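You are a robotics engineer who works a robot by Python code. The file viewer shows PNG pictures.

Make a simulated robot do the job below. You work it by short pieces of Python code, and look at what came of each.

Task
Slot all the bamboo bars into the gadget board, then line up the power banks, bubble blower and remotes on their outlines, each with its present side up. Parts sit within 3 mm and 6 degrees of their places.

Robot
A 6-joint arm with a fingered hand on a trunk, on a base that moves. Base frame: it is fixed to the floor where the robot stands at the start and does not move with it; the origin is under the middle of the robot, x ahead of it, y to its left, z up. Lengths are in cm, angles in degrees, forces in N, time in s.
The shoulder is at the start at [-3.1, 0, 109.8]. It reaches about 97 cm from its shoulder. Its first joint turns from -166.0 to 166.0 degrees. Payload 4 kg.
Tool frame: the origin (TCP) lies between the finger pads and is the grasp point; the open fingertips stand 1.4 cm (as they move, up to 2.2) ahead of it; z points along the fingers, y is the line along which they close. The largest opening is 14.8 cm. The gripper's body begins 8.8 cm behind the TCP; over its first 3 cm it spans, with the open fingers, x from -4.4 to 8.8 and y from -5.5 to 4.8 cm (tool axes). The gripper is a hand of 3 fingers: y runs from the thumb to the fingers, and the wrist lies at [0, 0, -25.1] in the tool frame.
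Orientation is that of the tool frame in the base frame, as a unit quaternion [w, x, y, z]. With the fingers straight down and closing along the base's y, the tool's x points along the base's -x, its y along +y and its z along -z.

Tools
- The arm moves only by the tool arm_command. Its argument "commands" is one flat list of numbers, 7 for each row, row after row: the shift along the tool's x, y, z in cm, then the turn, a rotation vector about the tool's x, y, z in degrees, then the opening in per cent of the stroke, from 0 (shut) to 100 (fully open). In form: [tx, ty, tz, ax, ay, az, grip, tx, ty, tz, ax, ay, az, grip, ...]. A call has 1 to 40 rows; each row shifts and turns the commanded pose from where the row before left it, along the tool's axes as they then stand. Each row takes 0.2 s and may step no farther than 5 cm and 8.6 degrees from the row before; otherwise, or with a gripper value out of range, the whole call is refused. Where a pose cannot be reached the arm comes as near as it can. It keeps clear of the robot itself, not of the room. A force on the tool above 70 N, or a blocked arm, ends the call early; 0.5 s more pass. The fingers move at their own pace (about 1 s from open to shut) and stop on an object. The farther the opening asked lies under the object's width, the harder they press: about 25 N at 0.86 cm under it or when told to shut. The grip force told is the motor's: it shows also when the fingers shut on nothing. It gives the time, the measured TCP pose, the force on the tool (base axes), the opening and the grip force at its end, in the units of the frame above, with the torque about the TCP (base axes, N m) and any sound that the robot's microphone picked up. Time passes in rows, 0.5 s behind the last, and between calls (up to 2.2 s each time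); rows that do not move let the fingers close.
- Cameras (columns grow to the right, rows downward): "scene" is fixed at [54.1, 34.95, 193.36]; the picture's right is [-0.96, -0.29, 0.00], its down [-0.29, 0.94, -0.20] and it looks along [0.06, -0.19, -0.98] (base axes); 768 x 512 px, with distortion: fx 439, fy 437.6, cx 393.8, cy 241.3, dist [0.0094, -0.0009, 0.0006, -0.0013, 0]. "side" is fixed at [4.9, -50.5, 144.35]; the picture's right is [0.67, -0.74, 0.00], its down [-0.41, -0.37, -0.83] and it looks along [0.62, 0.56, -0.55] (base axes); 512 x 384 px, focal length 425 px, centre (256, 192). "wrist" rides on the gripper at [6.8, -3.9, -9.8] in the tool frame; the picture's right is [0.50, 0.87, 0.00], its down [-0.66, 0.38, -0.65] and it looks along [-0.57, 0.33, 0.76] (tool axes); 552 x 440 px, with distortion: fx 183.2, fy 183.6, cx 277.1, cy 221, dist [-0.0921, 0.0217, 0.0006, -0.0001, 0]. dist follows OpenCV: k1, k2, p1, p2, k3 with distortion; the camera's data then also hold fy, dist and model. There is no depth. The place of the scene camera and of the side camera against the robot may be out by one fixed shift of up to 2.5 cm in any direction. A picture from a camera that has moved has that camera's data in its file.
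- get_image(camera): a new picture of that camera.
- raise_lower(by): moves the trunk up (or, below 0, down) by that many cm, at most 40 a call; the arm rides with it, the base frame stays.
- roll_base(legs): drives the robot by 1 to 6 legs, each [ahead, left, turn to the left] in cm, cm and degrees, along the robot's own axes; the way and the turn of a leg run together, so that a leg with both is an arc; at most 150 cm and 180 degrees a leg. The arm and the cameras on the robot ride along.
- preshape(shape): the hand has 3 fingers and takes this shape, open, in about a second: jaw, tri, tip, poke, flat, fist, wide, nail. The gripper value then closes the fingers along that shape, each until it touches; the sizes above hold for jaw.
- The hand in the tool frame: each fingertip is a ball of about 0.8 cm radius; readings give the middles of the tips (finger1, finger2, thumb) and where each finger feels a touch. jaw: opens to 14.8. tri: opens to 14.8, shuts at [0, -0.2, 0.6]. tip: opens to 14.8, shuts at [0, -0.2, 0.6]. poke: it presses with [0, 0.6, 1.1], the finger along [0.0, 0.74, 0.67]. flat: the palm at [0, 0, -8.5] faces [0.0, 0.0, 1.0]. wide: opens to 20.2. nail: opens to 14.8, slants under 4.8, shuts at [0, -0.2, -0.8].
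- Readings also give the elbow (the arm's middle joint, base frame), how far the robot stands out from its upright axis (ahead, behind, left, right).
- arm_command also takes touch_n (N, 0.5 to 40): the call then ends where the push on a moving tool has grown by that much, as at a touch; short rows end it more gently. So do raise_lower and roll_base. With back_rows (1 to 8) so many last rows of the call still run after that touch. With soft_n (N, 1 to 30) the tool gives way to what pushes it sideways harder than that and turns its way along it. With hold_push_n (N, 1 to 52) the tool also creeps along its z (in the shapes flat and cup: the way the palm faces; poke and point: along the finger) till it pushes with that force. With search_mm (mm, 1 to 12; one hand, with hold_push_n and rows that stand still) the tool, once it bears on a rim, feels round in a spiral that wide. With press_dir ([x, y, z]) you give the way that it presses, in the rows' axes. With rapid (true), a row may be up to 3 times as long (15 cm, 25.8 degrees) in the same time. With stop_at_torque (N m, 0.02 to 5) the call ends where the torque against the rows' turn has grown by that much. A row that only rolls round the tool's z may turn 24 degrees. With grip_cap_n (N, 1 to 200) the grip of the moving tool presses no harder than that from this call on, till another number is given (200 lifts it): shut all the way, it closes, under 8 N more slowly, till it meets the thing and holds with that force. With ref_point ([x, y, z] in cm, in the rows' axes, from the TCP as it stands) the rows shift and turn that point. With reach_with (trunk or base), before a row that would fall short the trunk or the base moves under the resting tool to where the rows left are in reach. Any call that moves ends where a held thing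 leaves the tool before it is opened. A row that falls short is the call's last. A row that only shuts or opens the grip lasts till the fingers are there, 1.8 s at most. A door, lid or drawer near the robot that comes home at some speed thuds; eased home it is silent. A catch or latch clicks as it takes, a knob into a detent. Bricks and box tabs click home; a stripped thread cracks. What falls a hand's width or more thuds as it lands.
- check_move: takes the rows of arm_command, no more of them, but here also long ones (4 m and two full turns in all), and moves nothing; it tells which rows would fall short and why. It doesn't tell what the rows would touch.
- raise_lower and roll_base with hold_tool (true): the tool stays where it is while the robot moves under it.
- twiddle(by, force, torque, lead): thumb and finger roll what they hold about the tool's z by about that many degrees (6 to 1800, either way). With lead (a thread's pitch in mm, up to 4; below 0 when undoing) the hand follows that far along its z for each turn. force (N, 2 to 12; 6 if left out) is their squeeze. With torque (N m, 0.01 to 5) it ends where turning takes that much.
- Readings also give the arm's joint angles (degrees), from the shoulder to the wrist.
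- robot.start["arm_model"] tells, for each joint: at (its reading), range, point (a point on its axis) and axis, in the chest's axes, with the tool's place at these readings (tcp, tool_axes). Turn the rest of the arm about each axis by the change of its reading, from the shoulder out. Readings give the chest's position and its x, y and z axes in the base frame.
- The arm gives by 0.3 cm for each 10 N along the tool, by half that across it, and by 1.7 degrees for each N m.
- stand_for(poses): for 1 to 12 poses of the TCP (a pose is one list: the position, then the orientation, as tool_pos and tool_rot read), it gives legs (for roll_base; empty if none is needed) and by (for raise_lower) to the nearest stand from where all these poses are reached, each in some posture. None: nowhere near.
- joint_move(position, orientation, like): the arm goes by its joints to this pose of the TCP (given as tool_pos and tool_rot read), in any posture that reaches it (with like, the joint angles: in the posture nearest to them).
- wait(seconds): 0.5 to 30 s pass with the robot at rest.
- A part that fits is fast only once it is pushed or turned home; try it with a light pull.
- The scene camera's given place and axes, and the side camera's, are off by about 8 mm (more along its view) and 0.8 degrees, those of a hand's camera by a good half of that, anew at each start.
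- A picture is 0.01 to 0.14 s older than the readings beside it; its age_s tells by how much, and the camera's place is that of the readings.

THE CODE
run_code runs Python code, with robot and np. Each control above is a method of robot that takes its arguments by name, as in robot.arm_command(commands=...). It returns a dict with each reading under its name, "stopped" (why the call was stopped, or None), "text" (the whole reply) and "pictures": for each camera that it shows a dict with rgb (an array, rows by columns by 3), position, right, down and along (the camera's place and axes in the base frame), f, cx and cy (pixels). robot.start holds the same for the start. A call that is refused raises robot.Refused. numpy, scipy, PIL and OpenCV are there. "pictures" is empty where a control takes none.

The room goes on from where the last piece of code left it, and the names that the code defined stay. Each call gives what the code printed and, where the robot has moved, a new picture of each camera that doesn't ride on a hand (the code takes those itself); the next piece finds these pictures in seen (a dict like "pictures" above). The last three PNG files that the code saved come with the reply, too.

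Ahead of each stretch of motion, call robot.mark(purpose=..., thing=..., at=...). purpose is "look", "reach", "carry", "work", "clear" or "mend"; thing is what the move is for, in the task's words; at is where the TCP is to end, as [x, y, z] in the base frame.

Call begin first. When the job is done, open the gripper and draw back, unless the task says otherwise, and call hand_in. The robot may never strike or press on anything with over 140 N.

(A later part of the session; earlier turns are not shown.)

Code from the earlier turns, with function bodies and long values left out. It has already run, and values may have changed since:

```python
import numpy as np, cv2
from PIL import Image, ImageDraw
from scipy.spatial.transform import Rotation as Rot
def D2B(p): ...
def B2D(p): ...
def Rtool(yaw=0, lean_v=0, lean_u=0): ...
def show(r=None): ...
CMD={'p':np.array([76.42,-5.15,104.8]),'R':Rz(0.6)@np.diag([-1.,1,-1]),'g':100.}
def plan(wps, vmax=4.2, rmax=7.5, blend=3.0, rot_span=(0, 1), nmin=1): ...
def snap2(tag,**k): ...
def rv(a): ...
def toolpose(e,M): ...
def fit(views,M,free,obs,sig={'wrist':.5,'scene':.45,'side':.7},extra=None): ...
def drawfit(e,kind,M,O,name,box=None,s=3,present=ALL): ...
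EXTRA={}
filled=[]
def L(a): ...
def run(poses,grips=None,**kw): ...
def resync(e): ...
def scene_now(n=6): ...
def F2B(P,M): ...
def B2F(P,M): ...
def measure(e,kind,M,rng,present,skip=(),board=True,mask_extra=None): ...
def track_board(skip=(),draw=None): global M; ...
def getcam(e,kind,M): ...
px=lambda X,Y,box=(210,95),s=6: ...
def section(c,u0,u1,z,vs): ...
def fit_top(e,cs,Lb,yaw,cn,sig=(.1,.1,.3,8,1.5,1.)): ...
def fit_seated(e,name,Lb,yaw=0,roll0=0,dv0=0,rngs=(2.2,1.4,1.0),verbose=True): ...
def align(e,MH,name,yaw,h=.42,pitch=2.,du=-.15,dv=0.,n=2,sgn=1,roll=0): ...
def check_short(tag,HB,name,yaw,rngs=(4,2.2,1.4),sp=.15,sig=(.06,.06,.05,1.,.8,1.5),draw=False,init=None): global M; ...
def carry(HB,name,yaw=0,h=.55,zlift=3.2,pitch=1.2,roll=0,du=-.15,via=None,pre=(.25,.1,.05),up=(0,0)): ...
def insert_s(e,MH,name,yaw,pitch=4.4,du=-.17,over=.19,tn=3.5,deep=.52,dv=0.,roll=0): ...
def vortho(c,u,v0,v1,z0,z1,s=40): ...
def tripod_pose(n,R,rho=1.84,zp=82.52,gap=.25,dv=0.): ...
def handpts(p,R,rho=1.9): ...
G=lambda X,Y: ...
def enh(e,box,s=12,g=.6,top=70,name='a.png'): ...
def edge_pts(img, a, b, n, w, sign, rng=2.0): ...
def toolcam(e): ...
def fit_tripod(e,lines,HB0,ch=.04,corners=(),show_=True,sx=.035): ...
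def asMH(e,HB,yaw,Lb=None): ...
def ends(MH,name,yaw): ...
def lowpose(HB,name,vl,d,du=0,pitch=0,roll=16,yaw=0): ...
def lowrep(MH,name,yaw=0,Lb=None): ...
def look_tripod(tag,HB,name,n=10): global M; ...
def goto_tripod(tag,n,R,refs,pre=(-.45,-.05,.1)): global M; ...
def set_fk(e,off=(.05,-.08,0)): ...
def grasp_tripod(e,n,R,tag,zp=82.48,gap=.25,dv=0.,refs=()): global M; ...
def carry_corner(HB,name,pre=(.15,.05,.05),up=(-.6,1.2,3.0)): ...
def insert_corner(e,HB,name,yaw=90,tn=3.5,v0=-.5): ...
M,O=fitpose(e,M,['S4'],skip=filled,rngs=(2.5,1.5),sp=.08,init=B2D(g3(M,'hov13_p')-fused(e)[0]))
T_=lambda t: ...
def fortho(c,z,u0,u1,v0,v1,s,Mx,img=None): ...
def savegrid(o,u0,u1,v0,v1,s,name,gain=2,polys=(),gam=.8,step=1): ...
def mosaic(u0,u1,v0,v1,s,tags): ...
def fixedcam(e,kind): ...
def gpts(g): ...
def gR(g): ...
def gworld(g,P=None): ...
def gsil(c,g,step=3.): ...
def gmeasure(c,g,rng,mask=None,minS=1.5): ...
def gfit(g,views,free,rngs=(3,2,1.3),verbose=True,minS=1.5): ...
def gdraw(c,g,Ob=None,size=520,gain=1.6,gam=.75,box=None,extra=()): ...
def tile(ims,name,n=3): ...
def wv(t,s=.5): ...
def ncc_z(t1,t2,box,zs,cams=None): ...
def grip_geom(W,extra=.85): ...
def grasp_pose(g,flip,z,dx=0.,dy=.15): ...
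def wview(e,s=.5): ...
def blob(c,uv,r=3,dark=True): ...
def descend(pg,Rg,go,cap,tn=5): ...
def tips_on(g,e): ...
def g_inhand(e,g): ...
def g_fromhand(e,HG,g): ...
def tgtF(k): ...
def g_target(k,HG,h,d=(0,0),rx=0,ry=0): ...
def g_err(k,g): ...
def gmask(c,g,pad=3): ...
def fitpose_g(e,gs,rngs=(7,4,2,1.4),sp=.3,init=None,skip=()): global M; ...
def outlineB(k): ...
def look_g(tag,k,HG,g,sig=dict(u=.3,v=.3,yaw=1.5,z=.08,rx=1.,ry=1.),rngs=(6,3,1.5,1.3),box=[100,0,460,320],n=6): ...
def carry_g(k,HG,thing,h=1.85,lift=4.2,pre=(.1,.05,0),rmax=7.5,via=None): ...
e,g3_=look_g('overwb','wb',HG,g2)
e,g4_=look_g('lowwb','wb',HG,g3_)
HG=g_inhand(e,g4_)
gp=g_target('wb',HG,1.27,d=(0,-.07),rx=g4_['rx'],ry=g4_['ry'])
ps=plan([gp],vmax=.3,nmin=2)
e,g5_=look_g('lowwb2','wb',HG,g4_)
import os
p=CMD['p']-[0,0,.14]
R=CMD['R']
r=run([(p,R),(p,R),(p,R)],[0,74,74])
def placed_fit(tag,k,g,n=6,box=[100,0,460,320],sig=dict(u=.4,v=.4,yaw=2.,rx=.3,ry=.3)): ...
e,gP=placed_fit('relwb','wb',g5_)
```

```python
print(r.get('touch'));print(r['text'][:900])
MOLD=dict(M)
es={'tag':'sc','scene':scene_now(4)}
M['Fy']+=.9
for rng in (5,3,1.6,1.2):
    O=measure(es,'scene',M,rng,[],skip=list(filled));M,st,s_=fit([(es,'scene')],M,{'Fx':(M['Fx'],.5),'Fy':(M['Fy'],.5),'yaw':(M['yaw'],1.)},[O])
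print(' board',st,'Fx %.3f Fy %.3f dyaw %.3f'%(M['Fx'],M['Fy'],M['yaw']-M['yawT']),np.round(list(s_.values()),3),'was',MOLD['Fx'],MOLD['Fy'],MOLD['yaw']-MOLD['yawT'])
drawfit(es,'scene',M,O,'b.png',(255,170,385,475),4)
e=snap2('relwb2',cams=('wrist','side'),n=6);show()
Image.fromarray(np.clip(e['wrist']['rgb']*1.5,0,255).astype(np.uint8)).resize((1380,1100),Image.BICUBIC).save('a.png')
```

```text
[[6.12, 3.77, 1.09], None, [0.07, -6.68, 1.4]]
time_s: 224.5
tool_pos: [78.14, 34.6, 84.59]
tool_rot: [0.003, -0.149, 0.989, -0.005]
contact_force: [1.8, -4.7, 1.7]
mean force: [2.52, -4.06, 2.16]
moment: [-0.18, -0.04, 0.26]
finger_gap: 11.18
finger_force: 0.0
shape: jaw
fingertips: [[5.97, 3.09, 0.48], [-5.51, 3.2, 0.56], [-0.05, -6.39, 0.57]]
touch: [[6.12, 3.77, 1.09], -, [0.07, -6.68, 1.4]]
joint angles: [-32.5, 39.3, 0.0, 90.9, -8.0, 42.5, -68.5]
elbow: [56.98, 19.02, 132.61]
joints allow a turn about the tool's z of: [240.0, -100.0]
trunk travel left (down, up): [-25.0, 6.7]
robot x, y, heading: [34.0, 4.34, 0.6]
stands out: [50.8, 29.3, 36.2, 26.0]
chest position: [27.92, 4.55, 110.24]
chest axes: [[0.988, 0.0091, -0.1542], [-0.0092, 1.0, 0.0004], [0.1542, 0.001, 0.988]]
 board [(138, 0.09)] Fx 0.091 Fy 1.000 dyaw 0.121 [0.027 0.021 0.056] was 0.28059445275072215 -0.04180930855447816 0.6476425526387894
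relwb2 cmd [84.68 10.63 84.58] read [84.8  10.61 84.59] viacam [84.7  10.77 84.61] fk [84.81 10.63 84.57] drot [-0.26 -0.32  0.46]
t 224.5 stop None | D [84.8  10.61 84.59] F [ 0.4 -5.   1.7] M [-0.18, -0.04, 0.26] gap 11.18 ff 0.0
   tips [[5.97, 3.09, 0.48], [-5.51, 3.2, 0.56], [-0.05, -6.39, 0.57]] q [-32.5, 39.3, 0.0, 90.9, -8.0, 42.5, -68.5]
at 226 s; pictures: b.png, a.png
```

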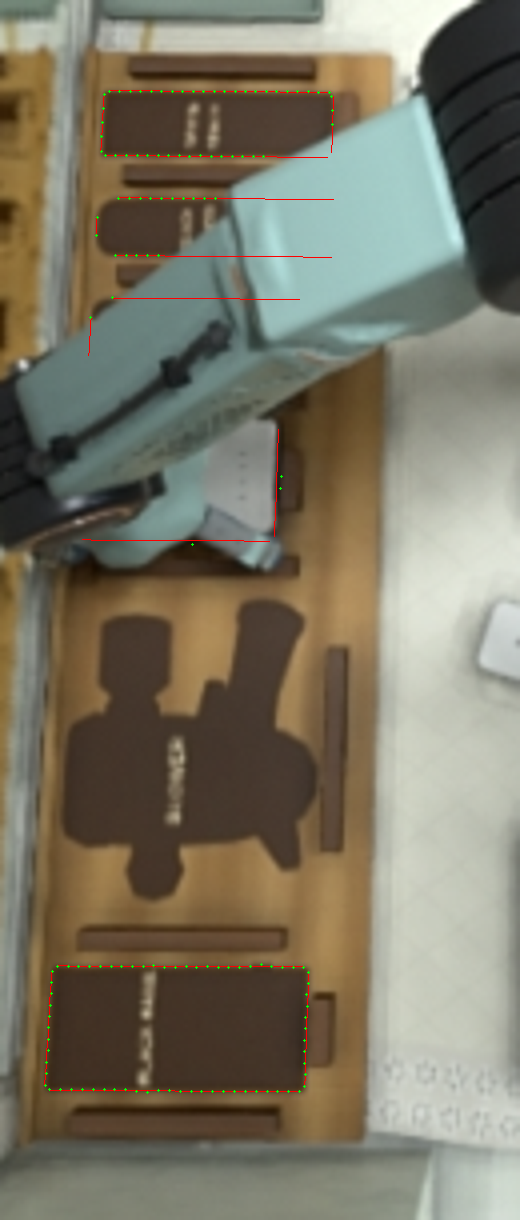

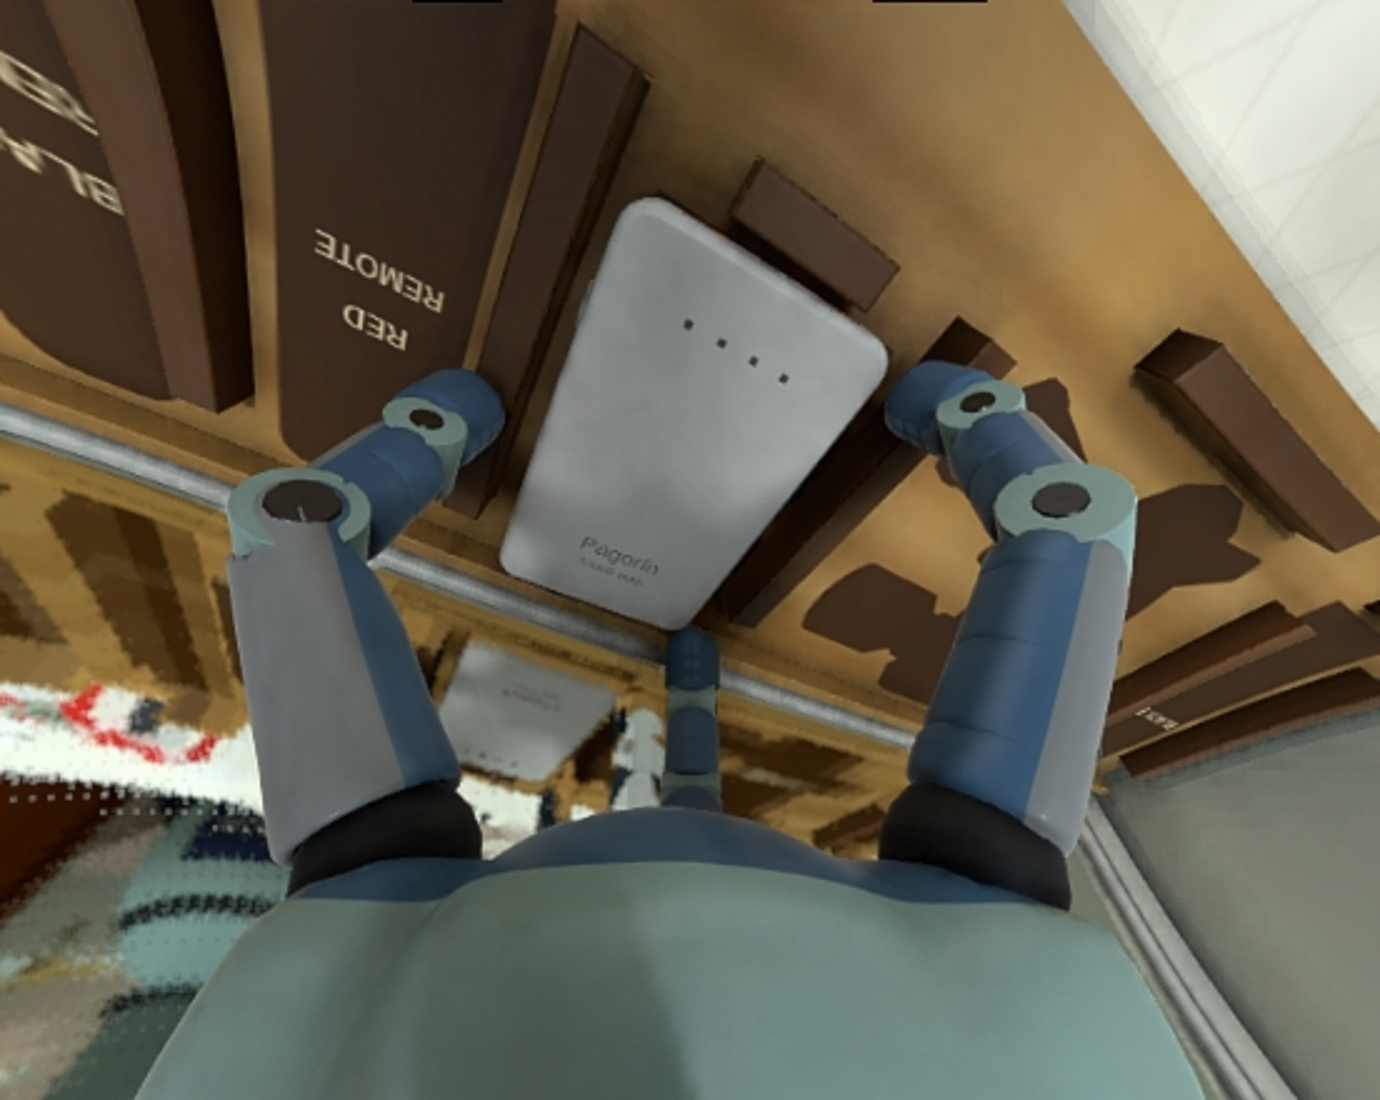

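```python
g=dict(gP);g['v']+=.9;g['u']-=.1
O=fitpose_g(e,[g],init=(-.1,0,0));g2,Ob=gfit(g,[wview(e)],dict(u=.4,v=.4,yaw=2.,rx=.3,ry=.3),rngs=(7,3,1.5,1.3),minS=1.5);g_err('wb',g2)
gdraw(getcam(e,'wrist',M),g2,Ob[0],size=1000,box=[100,0,460,320],gain=1.6,gam=.8,extra=[outlineB('wb')]).save('a.png')
drawfit(e,'wrist',M,O,'c.png',(20,0,530,340),3)
pa,Ra=toolpose(e,M);print('  tips F',np.round([B2F(pa+Ra@t,M)-[0,0,M['zb']] for t in np.array(e['state']['fingertips'])],2))
print([np.round(B2F(pa+Ra@np.array(t),M)-[0,0,M['zb']],2) for t in r['touch'] if t is not None])
print({k:(np.round(v[0],2),np.round(v[1],2)) for k,v in EXTRA.items()})
```

```text
pose relwb2 [(340, 0.37)] actual-cmd [-0.165 -0.118 -0.025] rot [-0.3  -0.2   0.43] true-fk [-0.29 -0.12 -0.02] sd [0.01 0.05 0.01 0.08 0.01 0.02]
   [(148, 0.29)] {'u': (84.33, 0.01), 'v': (9.5, 0.01), 'yaw': (-178.09, 0.24), 'rx': (-0.07, 0.29), 'ry': (0.22, 0.25)}
  wb off outline [-0.059 -0.295 -0.   ] yaw 1.55 tilt -0.07 0.22
  tips F [[78.43 12.59  2.23]
 [89.91 12.69  2.2 ]
 [84.45  3.11  2.26]]
[array([78.28, 13.26,  1.62]), array([84.33,  2.81,  1.43])]
{'Zs6': (array([ 82.56, -18.16,  82.12]), array([5.96, 0.59, 1.03])), 'Zs5': (array([ 82.56, -10.9 ,  82.12]), array([5.96, 0.59, 1.03])), 'Zs4': (array([82.56, -4.3 , 82.12]), array([5.96, 0.59, 1.03])), 'Zs3': (array([82.56,  3.48, 82.12]), array([5.96, 0.59, 1.03])), 'Zs2': (array([82.56, 13.86, 82.12]), array([5.96, 0.59, 1.03])), 'Zs1': (array([82.56, 35.81, 82.12]), array([5.96, 0.59, 1.03])), 'Zs0': (array([82.56, 45.8 , 82.12]), array([5.96, 0.59, 1.03])), 'Zf0': (array([74.02, 24.85, 82.12]), array([5.96, 0.59, 1.03])), 'Zf1': (array([74.18, 40.82, 82.12]), array([1.88, 0.59, 1.03])), 'Zf2': (array([77.18,  8.7 , 82.12]), array([1.88, 0.59, 1.03])), 'Zf3': (array([74.89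, -0.39, 82.12]), array([1.88, 0.59, 1.03])), 'Zf4': (array([72.9 , -7.56, 82.12]), array([1.88, 0.59, 1.03])), 'Zf5': (array([ 74.41, -14.54,  82.12]), array([1.88, 0.59, 1.03]))}
at 226 s; pictures: a.png, c.png
```

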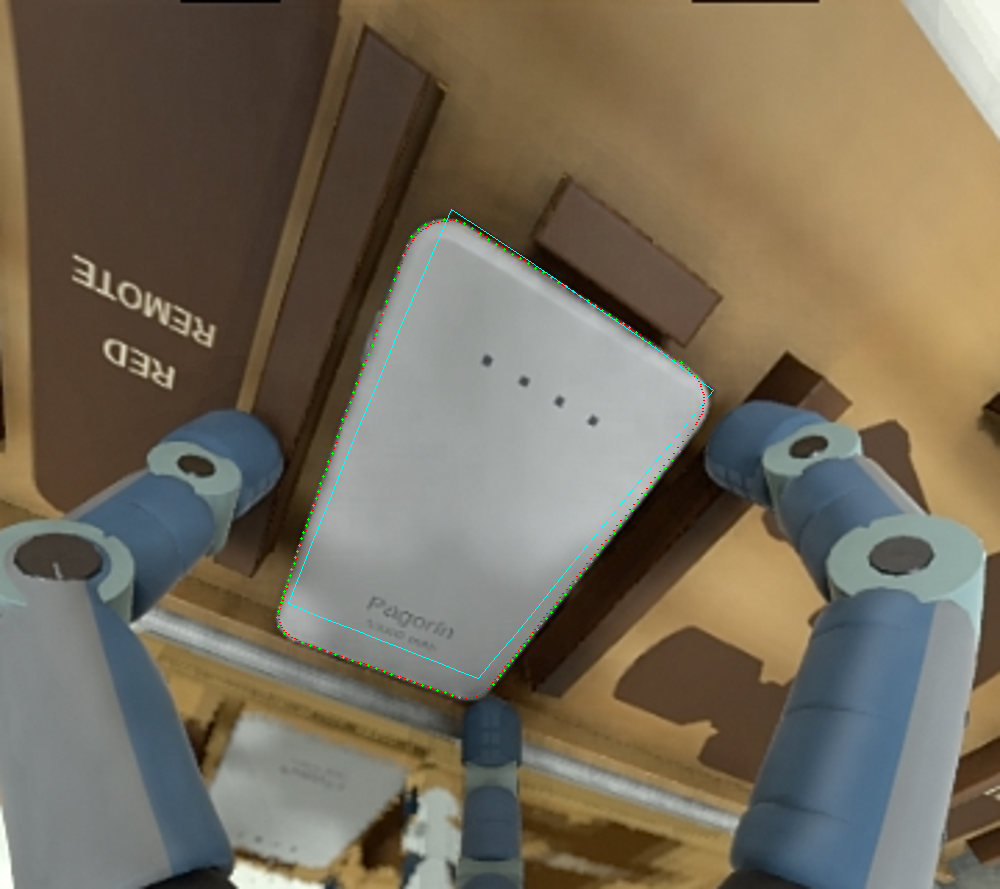

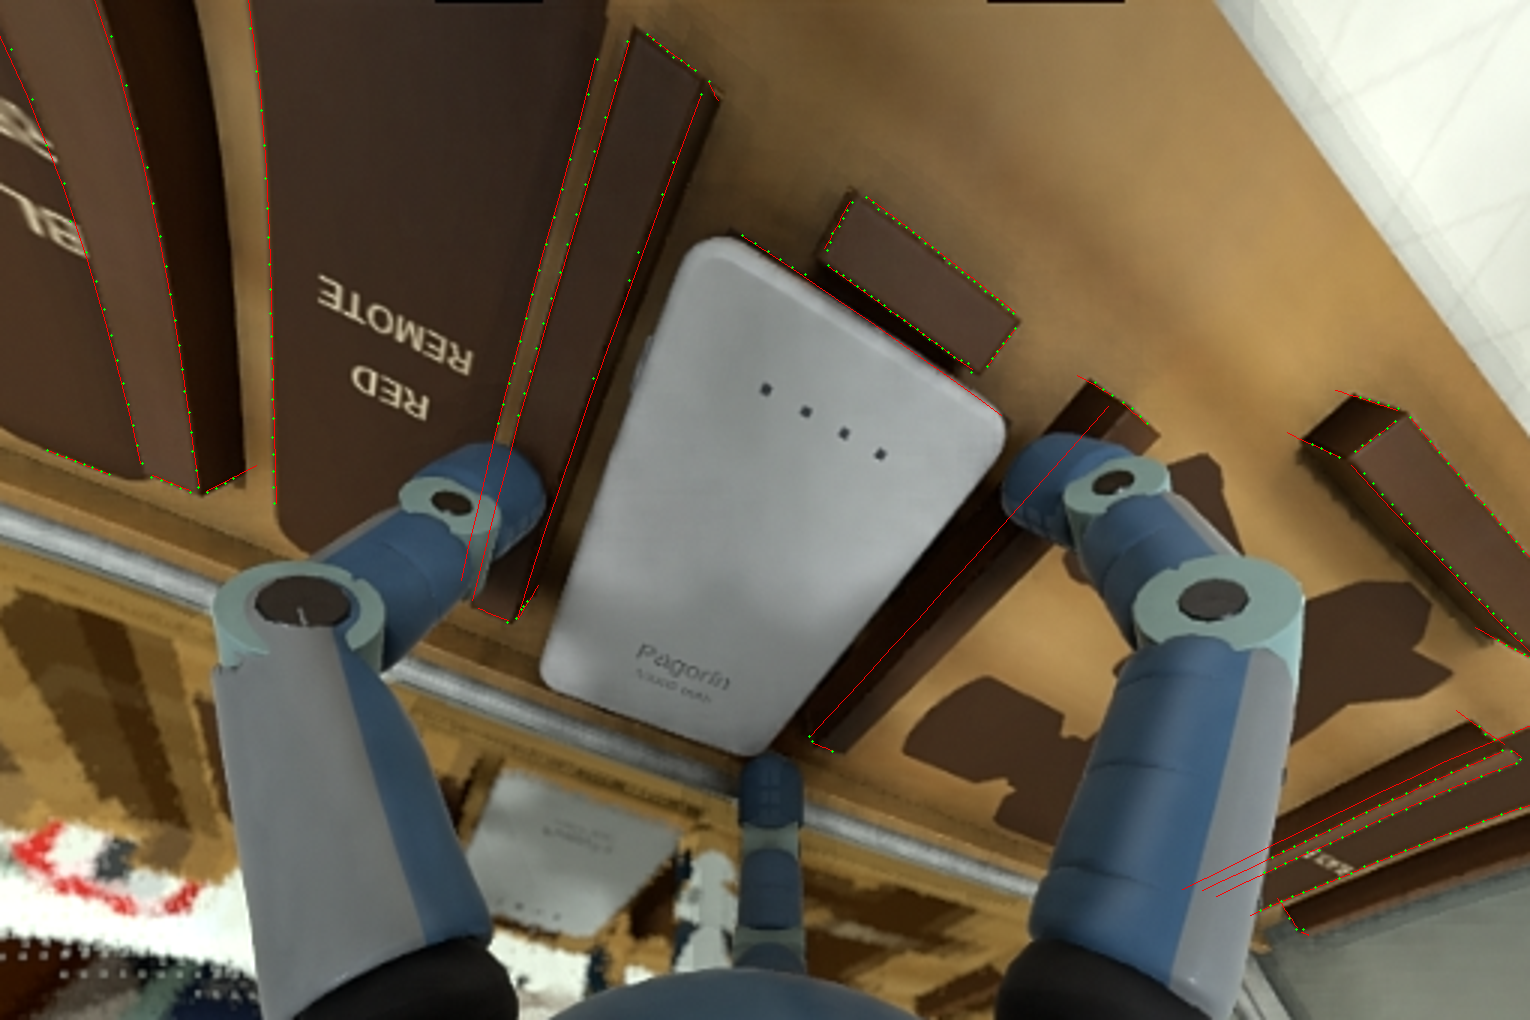

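```python
M2,O2=fit_seated(e,'s2',11.92,roll0=-10,dv0=.2)
gW=g2
resync(e);R0=Rtool(yaw=0)
p1=CMD['p']+D2B([0,-.08,.45]);p2=CMD['p']+D2B([0,.15,.9]);p3=CMD['p']+D2B([0,.6,.9])
robot.mark(purpose='mend',thing='white power bank',at=L(p3))
r=run([(p1,CMD['R']),(p2,R0),(p3,R0)],74);show();print(r.get('touch'))
track_board(draw='b.png')
e=snap2('upwb',cams=('wrist','side'),n=6)
O=fitpose_g(e,[gW],init=(-.1,-.1,0));gW,Ob=gfit(gW,[wview(e)],dict(u=.4,v=.4,yaw=2.,rx=.3,ry=.3),rngs=(5,3,1.5,1.3),minS=1.5);g_err('wb',gW)
drawfit(e,'wrist',M,O,'c.png',(20,0,530,340),3)
pa,Ra=toolpose(e,M);print('  tips F',np.round([B2F(pa+Ra@t,M)-[0,0,M['zb']] for t in np.array(e['state']['fingertips'])],2))
for n in ('s2','s3'): fit_seated(e,n,11.92)
```

```text
s2 [(80, 0.09)] off [-0.025  0.067  0.095] rpy [-12.61   0.2   -0.11] sd [0.01 1.49 0.04 0.53 0.05 0.46] [('H.1', 27), ('H.3', 34), ('H.5', 4), ('H.7', 3), ('H.8', 7), ('H.10', 5)]
t 226.6 stop None | D [84.8  11.4  85.44] F [ 0.3 -0.1  0.3] M [0.01, 0.0, -0.03] gap 11.0 ff 0.0
   tips [[5.44, 3.21, 0.67], [-5.35, 3.12, 0.62], [-0.05, -6.39, 0.57]] q [-33.1, 38.5, 0.0, 90.7, -7.1, 43.2, -68.1]
None
 board [(139, 0.07)] Fx 0.095 Fy 1.039 dyaw 0.084 [0.026 0.021 0.055]
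upwb cmd [84.52 11.12 85.46] read [84.8  11.4  85.44] viacam [84.62 11.41 85.38] fk [84.8  11.47 85.48] drot [ 0.15 -0.21 -0.2 ]
 pose upwb [(374, 0.28)] actual-cmd [0.045 0.153 0.079] rot [-0.04 -0.19 -0.33] true-fk [-0.23 -0.2   0.06] sd [0.01 0.05 0.01 0.08 0.01 0.02]
   [(146, 0.32)] {'u': (84.33, 0.01), 'v': (9.49, 0.02), 'yaw': (-178.28, 0.25), 'rx': (-0.13, 0.29), 'ry': (0.31, 0.25)}
  wb off outline [-0.059 -0.336  0.   ] yaw 1.40 tilt -0.13 0.31
  tips F [[79.05 13.49  3.05]
 [89.83 13.28  3.14]
 [84.43  3.83  3.18]]
s2 [(78, 0.19)] off [-0.031 -0.087  0.025] rpy [-5.03  0.06 -0.08] sd [0.01 1.86 0.04 0.62 0.06 0.4 ] [('H.1', 32), ('H.3', 31), ('H.5', 5), ('H.7', 4), ('H.8', 4), ('H.10', 2)]
s3 [(74, 0.23)] off [ 0.013  0.033 -0.006] rpy [ 2.23 -0.35 -0.23] sd [0.01 1.85 0.03 0.71 0.06 0.24] [('H.1', 28), ('H.3', 27), ('H.5', 10), ('H.7', 3), ('H.9', 2), ('H.11', 4)]
at 227 s; pictures: scene, side, b.png, c.png
```

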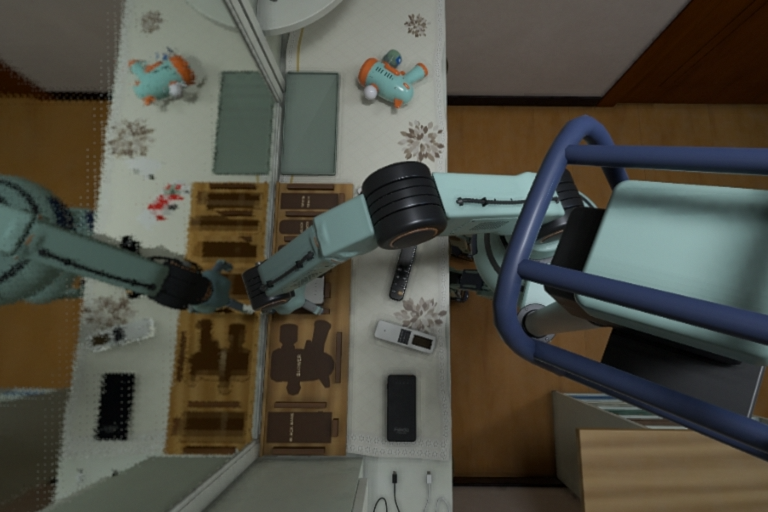

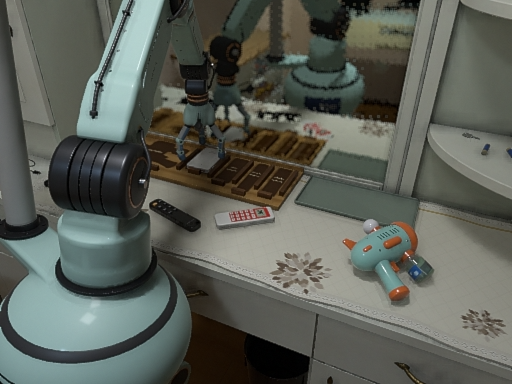

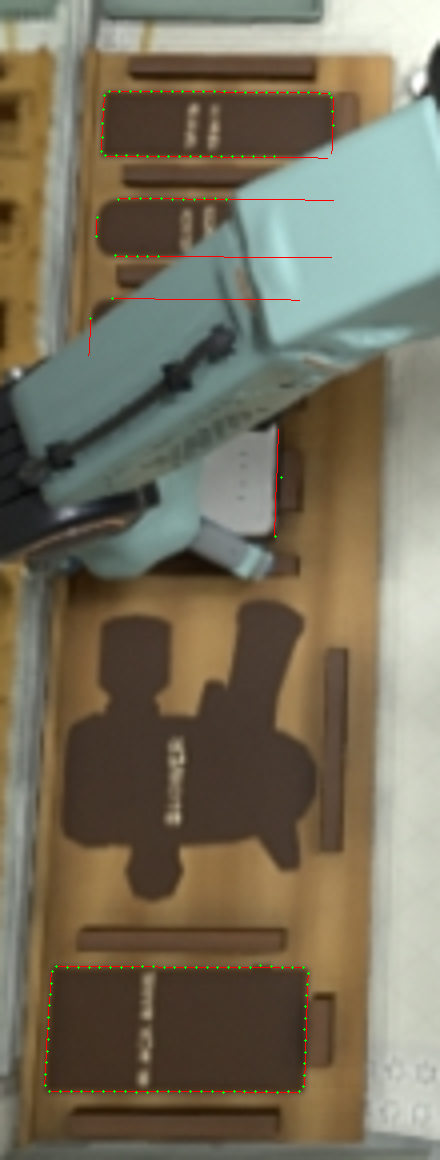

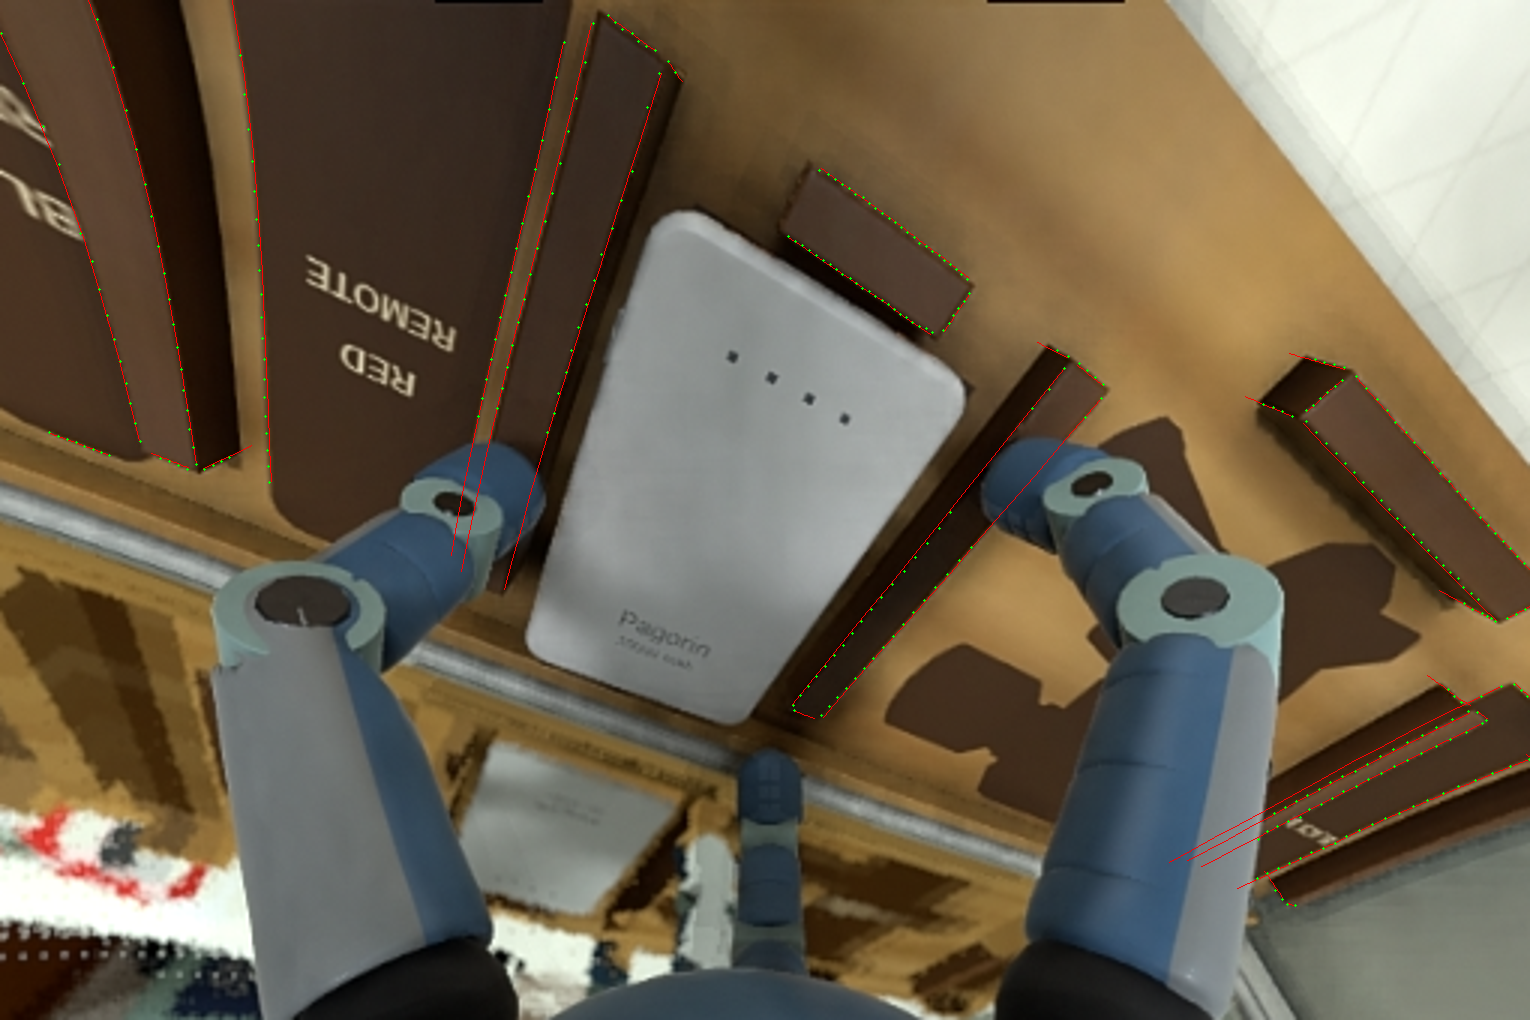

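```python
resync(e)
TT=np.array([0,-6.33,.6])
Rn=Rtool(yaw=0,lean_v=3.5)
print('pair z rel thumb',(Rn@np.array([0,3.15,.6])-Rn@TT)[2])
def thumb_at(F,R): return F2B(np.array([F[0],F[1],F[2]+M['zb']]),M)-R@TT
p=thumb_at((84.3,4.08,2.32),Rn);print(B2D(p-CMD['p']))
pm=thumb_at((84.3,4.05,2.75),Rn)
robot.mark(purpose='mend',thing='white power bank',at=L(p))
r=run([(pm,Rn),((pm+p)/2,Rn),(p,Rn)],74);show();print(r.get('touch'))
def chk_tips(tag,k,g,extra=[]):
    e=snap2(tag,cams=('wrist','side'),n=6)
    O=fitpose_g(e,[g],init=(-.1,-.1,0));g,Ob=gfit(g,[wview(e)],dict(u=.4,v=.4,yaw=2.,rx=.3,ry=.3),rngs=(5,3,1.5,1.3),minS=1.5);g_err(k,g)
    gdraw(getcam(e,'wrist',M),g,Ob[0],size=1000,box=[100,0,460,320],gain=1.6,gam=.8,extra=[outlineB(k)]).save('a.png')
    pa,Ra=toolpose(e,M);print('  tips F',np.round([B2F(pa+Ra@t,M)-[0,0,M['zb']] for t in np.array(e['state']['fingertips'])],2).tolist(),'thumb nominal',np.round(B2F(pa+Ra@TT,M)-[0,0,M['zb']],2));return e,g
e,gW=chk_tips('nud1','wb',gW)
```

```text
pair z rel thumb 0.5787401547904432
[-0.11371165  0.14362599 -0.44046231]
t 227.5 stop None | D [84.78 11.43 85.08] F [-0.1 -0.8  3. ] M [-0.19, -0.07, -0.01] gap 10.97 ff 0.1
   tips [[5.44, 3.21, 0.67], [-5.35, 3.12, 0.62], [-0.05, -6.39, 0.57]] q [-31.7, 38.6, 0.0, 91.4, -2.0, 41.8, -73.2]
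[None, None, [-0.07, -6.76, 1.29]]
nud1 cmd [84.45 11.41 85.1 ] read [84.78 11.43 85.08] viacam [84.68 11.62 85.13] fk [84.61 11.56 85.01] drot [-0.15  0.05 -0.18]
 pose nud1 [(354, 0.29)] actual-cmd [-0.048 -0.046 -0.062] rot [-0.15  0.25 -0.36] true-fk [-0.21 -0.2   0.03] sd [0.01 0.05 0.01 0.08 0.01 0.02]
   [(143, 0.42)] {'u': (84.33, 0.01), 'v': (9.51, 0.02), 'yaw': (-178.21, 0.25), 'rx': (-0.22, 0.29), 'ry': (0.36, 0.24)}
  wb off outline [-0.063 -0.323  0.   ] yaw 1.47 tilt -0.22 0.36
  tips F [[78.88, 13.62, 2.79], [89.67, 13.4, 2.78], [84.26, 3.97, 2.3]] thumb nominal [84.21  4.03  2.27]
at 228 s; pictures: scene, side, a.png
```

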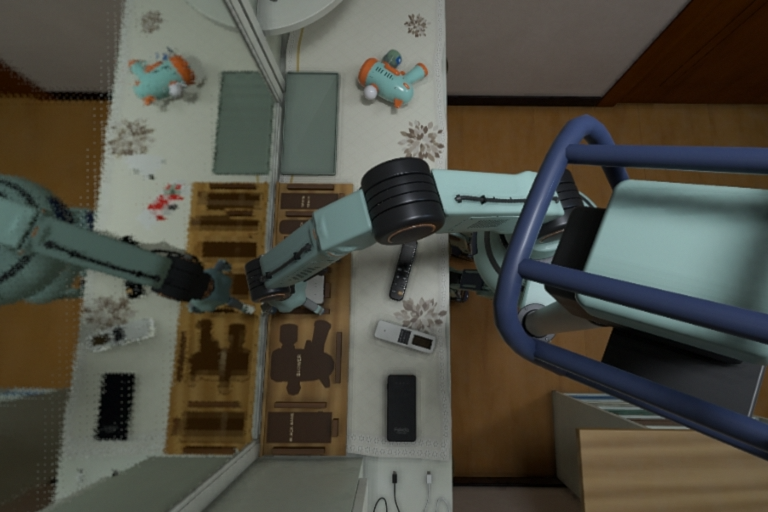

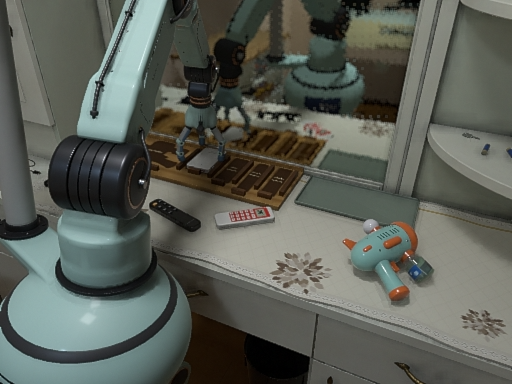

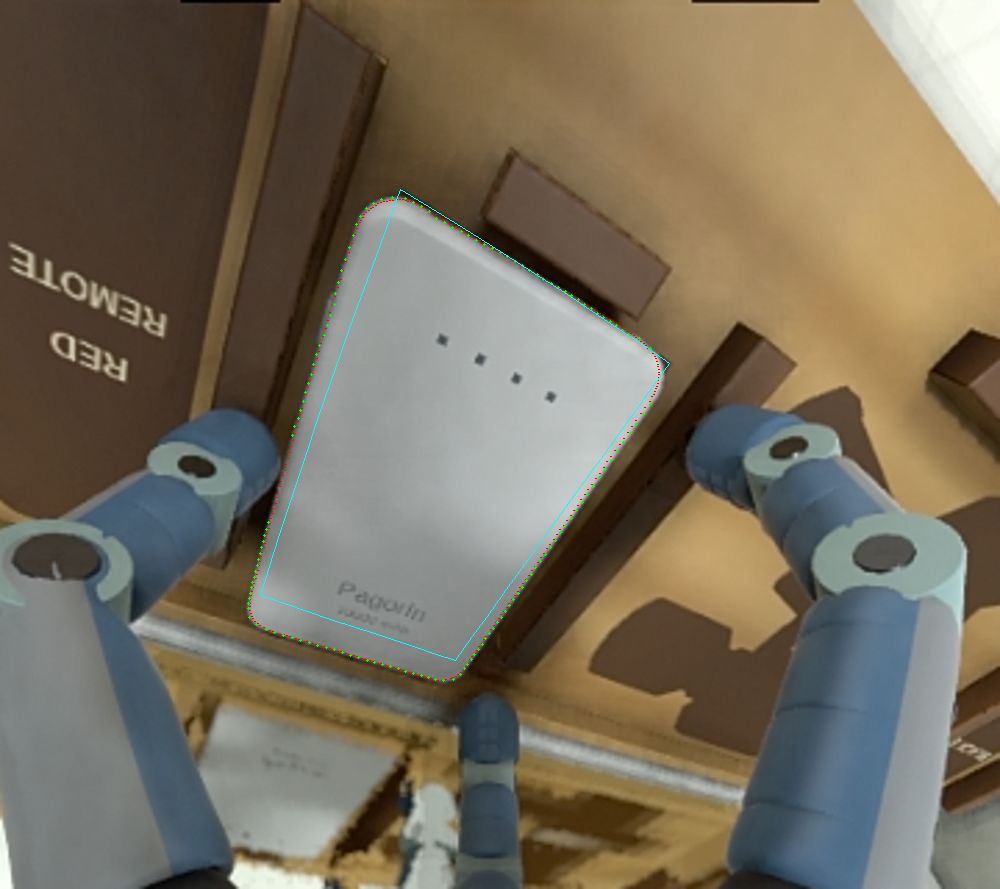

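```python
c0=CMD['p'].copy();R=CMD['R']
ps=[(c0+D2B([0.03*i/4,dv,dz]),R) for i,(dv,dz) in enumerate([(.08,.13),(.25,.14),(.42,.1),(.56,.05),(.66,.02)])]
robot.mark(purpose='mend',thing='white power bank',at=L(ps[-1][0]))
r=run(ps,74);show();print(r.get('touch'))
track_board()
e,gW=chk_tips('nud2','wb',gW)
```

```text
t 228.8 stop None | D [84.82 12.16 85.02] F [-0.3 -0.7  2. ] M [-0.08, -0.03, 0.01] gap 10.97 ff 0.1
   tips [[5.44, 3.21, 0.67], [-5.35, 3.12, 0.62], [-0.05, -6.39, 0.57]] q [-32.3, 39.0, 0.0, 90.7, -2.0, 42.0, -72.6]
[None, None, [-0.06, -6.15, 1.22]]
 board [(135, 0.09)] Fx 0.084 Fy 1.061 dyaw 0.082 [0.027 0.021 0.058]
nud2 cmd [84.48 12.07 85.12] read [84.82 12.16 85.02] viacam [84.63 12.13 85.  ] fk [84.77 12.24 84.98] drot [-0.16  0.16 -0.18]
 pose nud2 [(365, 0.33)] actual-cmd [-0.006 -0.041 -0.116] rot [-0.09  0.23 -0.35] true-fk [-0.3  -0.21  0.02] sd [0.01 0.05 0.01 0.08 0.01 0.02]
   [(132, 0.26)] {'u': (84.31, 0.01), 'v': (9.55, 0.02), 'yaw': (-177.87, 0.24), 'rx': (-0.29, 0.29), 'ry': (0.38, 0.24)}
  wb off outline [-0.067 -0.307  0.   ] yaw 1.82 tilt -0.29 0.38
  tips F [[78.97, 14.27, 2.75], [89.76, 14.05, 2.75], [84.35, 4.61, 2.26]] thumb nominal [84.3   4.68  2.23]
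at 229 s; pictures: scene, side, a.png
```

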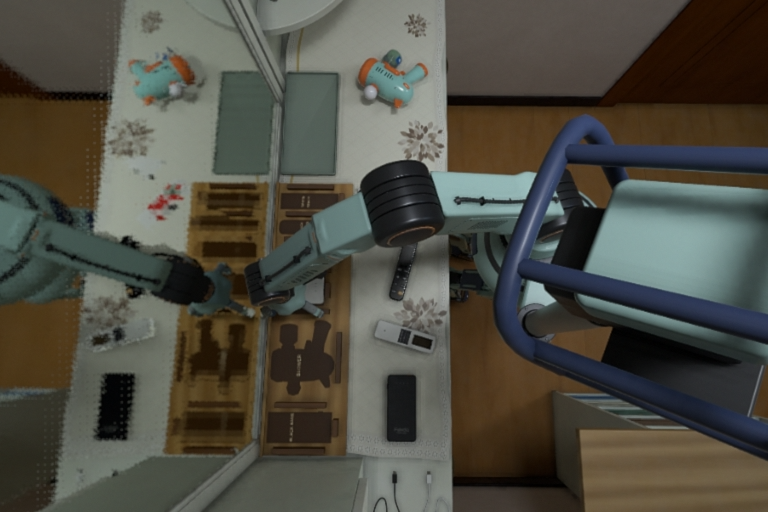

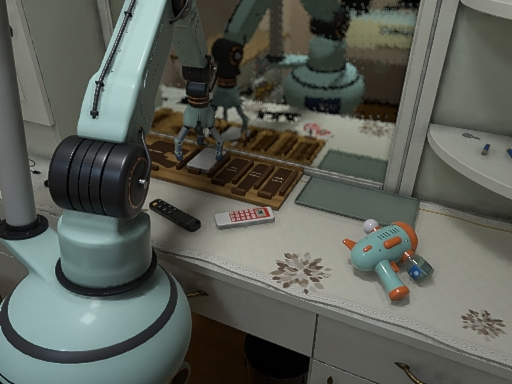

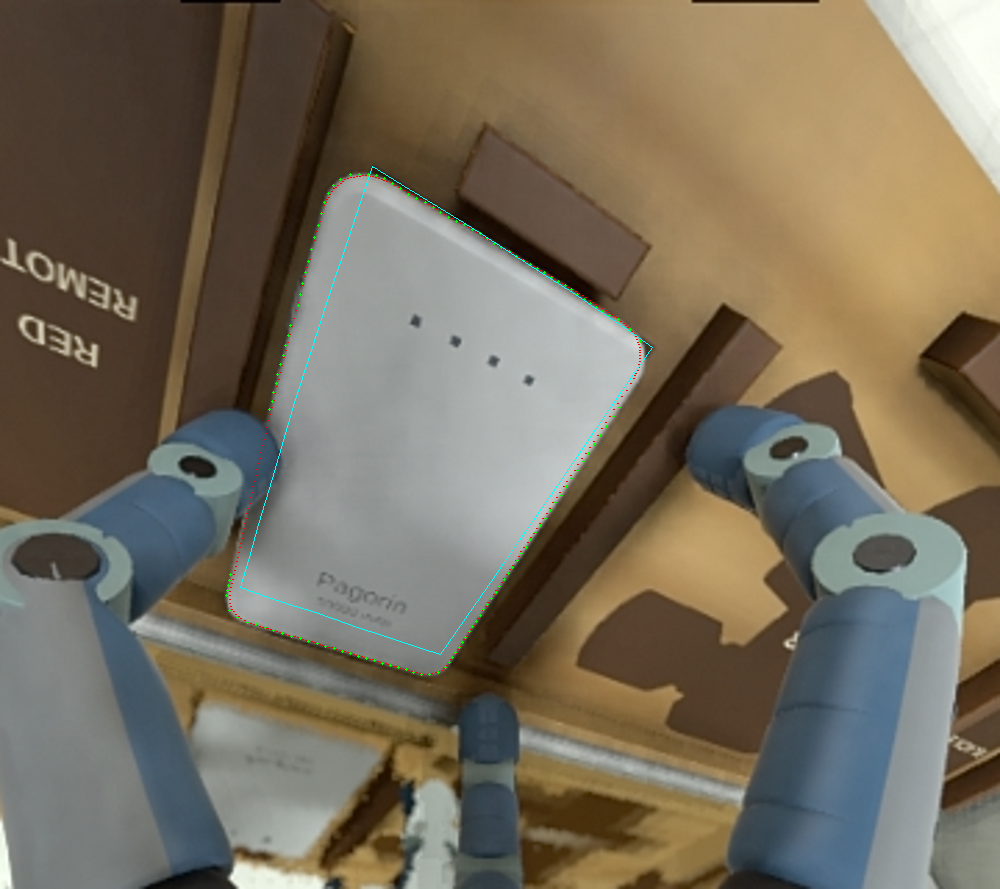

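```python
c0=CMD['p'].copy();R=CMD['R']
ps=[(c0+D2B([0.,dv,dz]),R) for (dv,dz) in [(-.17,.04),(-.3,-.04),(-.3,-.12),(-.2,-.19),(-.1,-.24),(-.02,-.27)]]
r=run(ps,74);show();print(r.get('touch'))
track_board()
e,gW=chk_tips('nud3','wb',gW)
```

```text
t 230.2 stop None | D [84.87 12.17 84.93] F [-1.3  0.2  2.3] M [-0.21, -0.09, -0.03] gap 11.05 ff 0.2
   tips [[5.44, 3.21, 0.67], [-5.35, 3.12, 0.62], [0.02, -6.43, 0.59]] q [-32.3, 39.2, 0.0, 90.6, -2.3, 42.1, -72.3]
[None, None, [0.02, -6.07, 1.22]]
 board [(133, 0.11)] Fx 0.085 Fy 1.070 dyaw 0.108 [0.028 0.022 0.058]
nud3 cmd [84.48 12.05 84.85] read [84.87 12.17 84.93] viacam [84.82 12.29 84.93] fk [84.73 12.15 84.84] drot [-0.28  0.14 -0.18]
 pose nud3 [(350, 0.3)] actual-cmd [ 0.068 -0.114  0.053] rot [-0.32  0.11 -0.4 ] true-fk [-0.18 -0.21  0.06] sd [0.01 0.05 0.01 0.08 0.01 0.02]
   [(138, 0.31)] {'u': (84.31, 0.01), 'v': (9.57, 0.02), 'yaw': (-177.94, 0.25), 'rx': (-0.36, 0.29), 'ry': (0.43, 0.24)}
  wb off outline [-0.07  -0.291  0.   ] yaw 1.71 tilt -0.36 0.43
  tips F [[79.05, 14.17, 2.63], [89.84, 13.93, 2.65], [84.34, 4.47, 2.16]] thumb nominal [84.36  4.57  2.16]
at 230 s; pictures: scene, side, a.png
```

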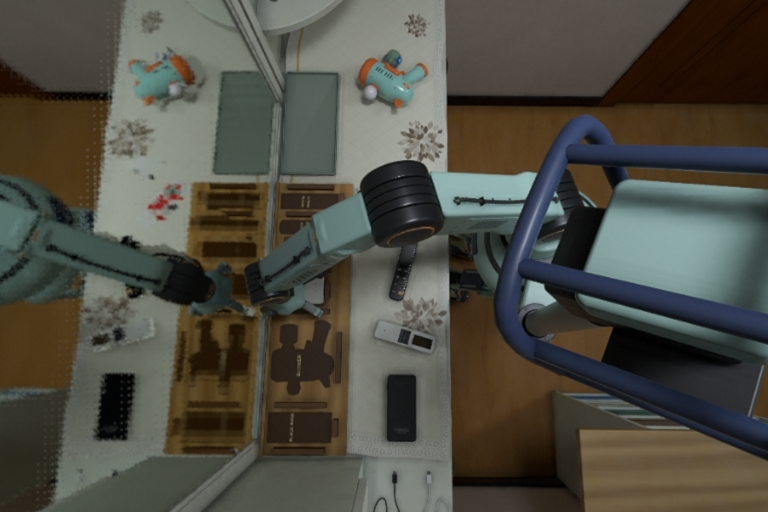

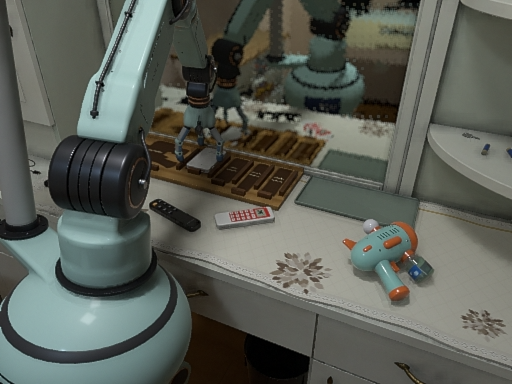

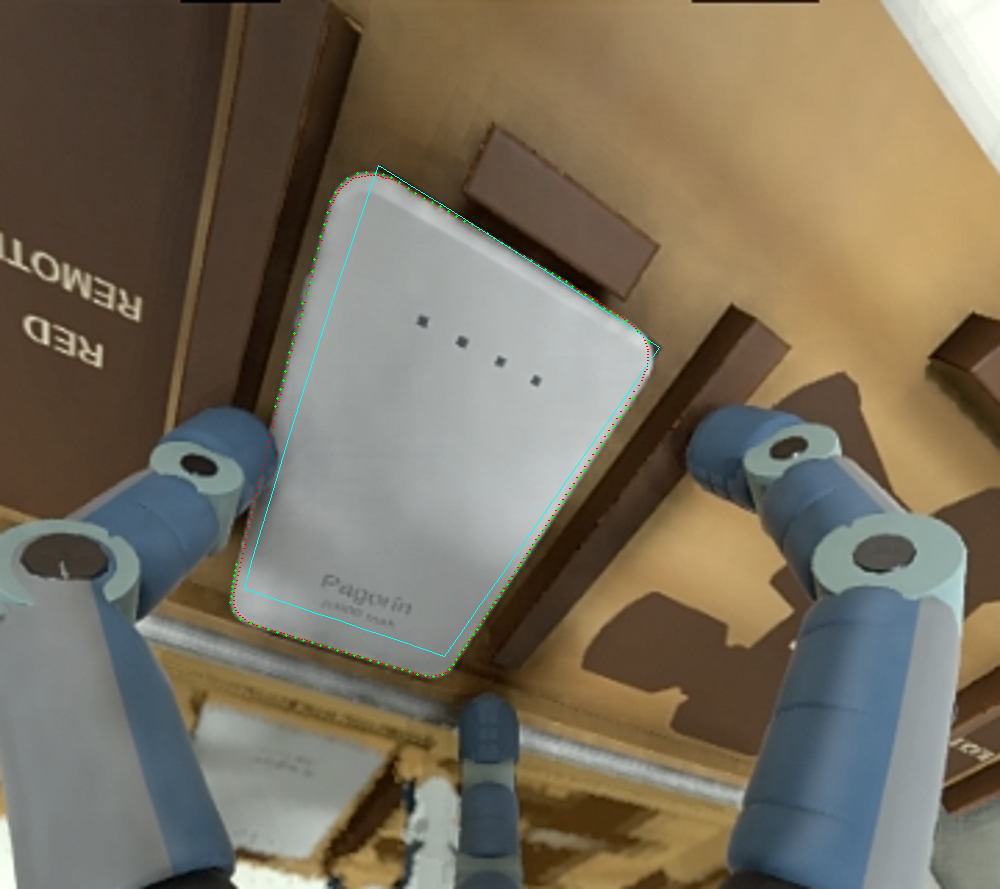

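```python
c0=CMD['p'].copy();R=CMD['R']
ps=[(c0+D2B([0.,dv,dz]),R) for (dv,dz) in [(.1,.02),(.2,.03),(.3,.04),(.38,.04)]]
r=run(ps,74);show();print(r.get('touch'))
track_board()
e,gW=chk_tips('nud4','wb',gW)
```

```text
t 231.3 stop None | D [84.85 12.52 84.86] F [-0.7 -0.9  2.4] M [-0.17, -0.05, 0.0] gap 10.98 ff 0.1
   tips [[5.44, 3.21, 0.67], [-5.35, 3.12, 0.62], [-0.05, -6.3, 0.53]] q [-32.7, 39.4, 0.0, 90.3, -2.3, 42.1, -71.9]
[None, None, [0.0, -5.85, 1.11]]
 board [(133, 0.13)] Fx 0.079 Fy 1.132 dyaw 0.133 [0.027 0.022 0.057]
nud4 cmd [84.48 12.43 84.89] read [84.85 12.52 84.86] viacam [84.83 12.66 84.84] fk [84.79 12.6  84.79] drot [-0.28  0.14 -0.18]
 pose nud4 [(367, 0.36)] actual-cmd [ 0.081 -0.083 -0.076] rot [-0.28  0.24 -0.36] true-fk [-0.23 -0.25  0.02] sd [0.01 0.05 0.01 0.08 0.01 0.02]
   [(129, 0.25)] {'u': (84.29, 0.01), 'v': (10.08, 0.02), 'yaw': (-177.38, 0.23), 'rx': (-0.42, 0.29), 'ry': (0.44, 0.24)}
  wb off outline [-0.089  0.153  0.   ] yaw 2.26 tilt -0.42 0.44
  tips F [[79.06, 14.51, 2.55], [89.85, 14.28, 2.55], [84.43, 4.94, 2.14]] thumb nominal [84.38  4.92  2.07]
at 231 s; pictures: scene, side, a.png
```

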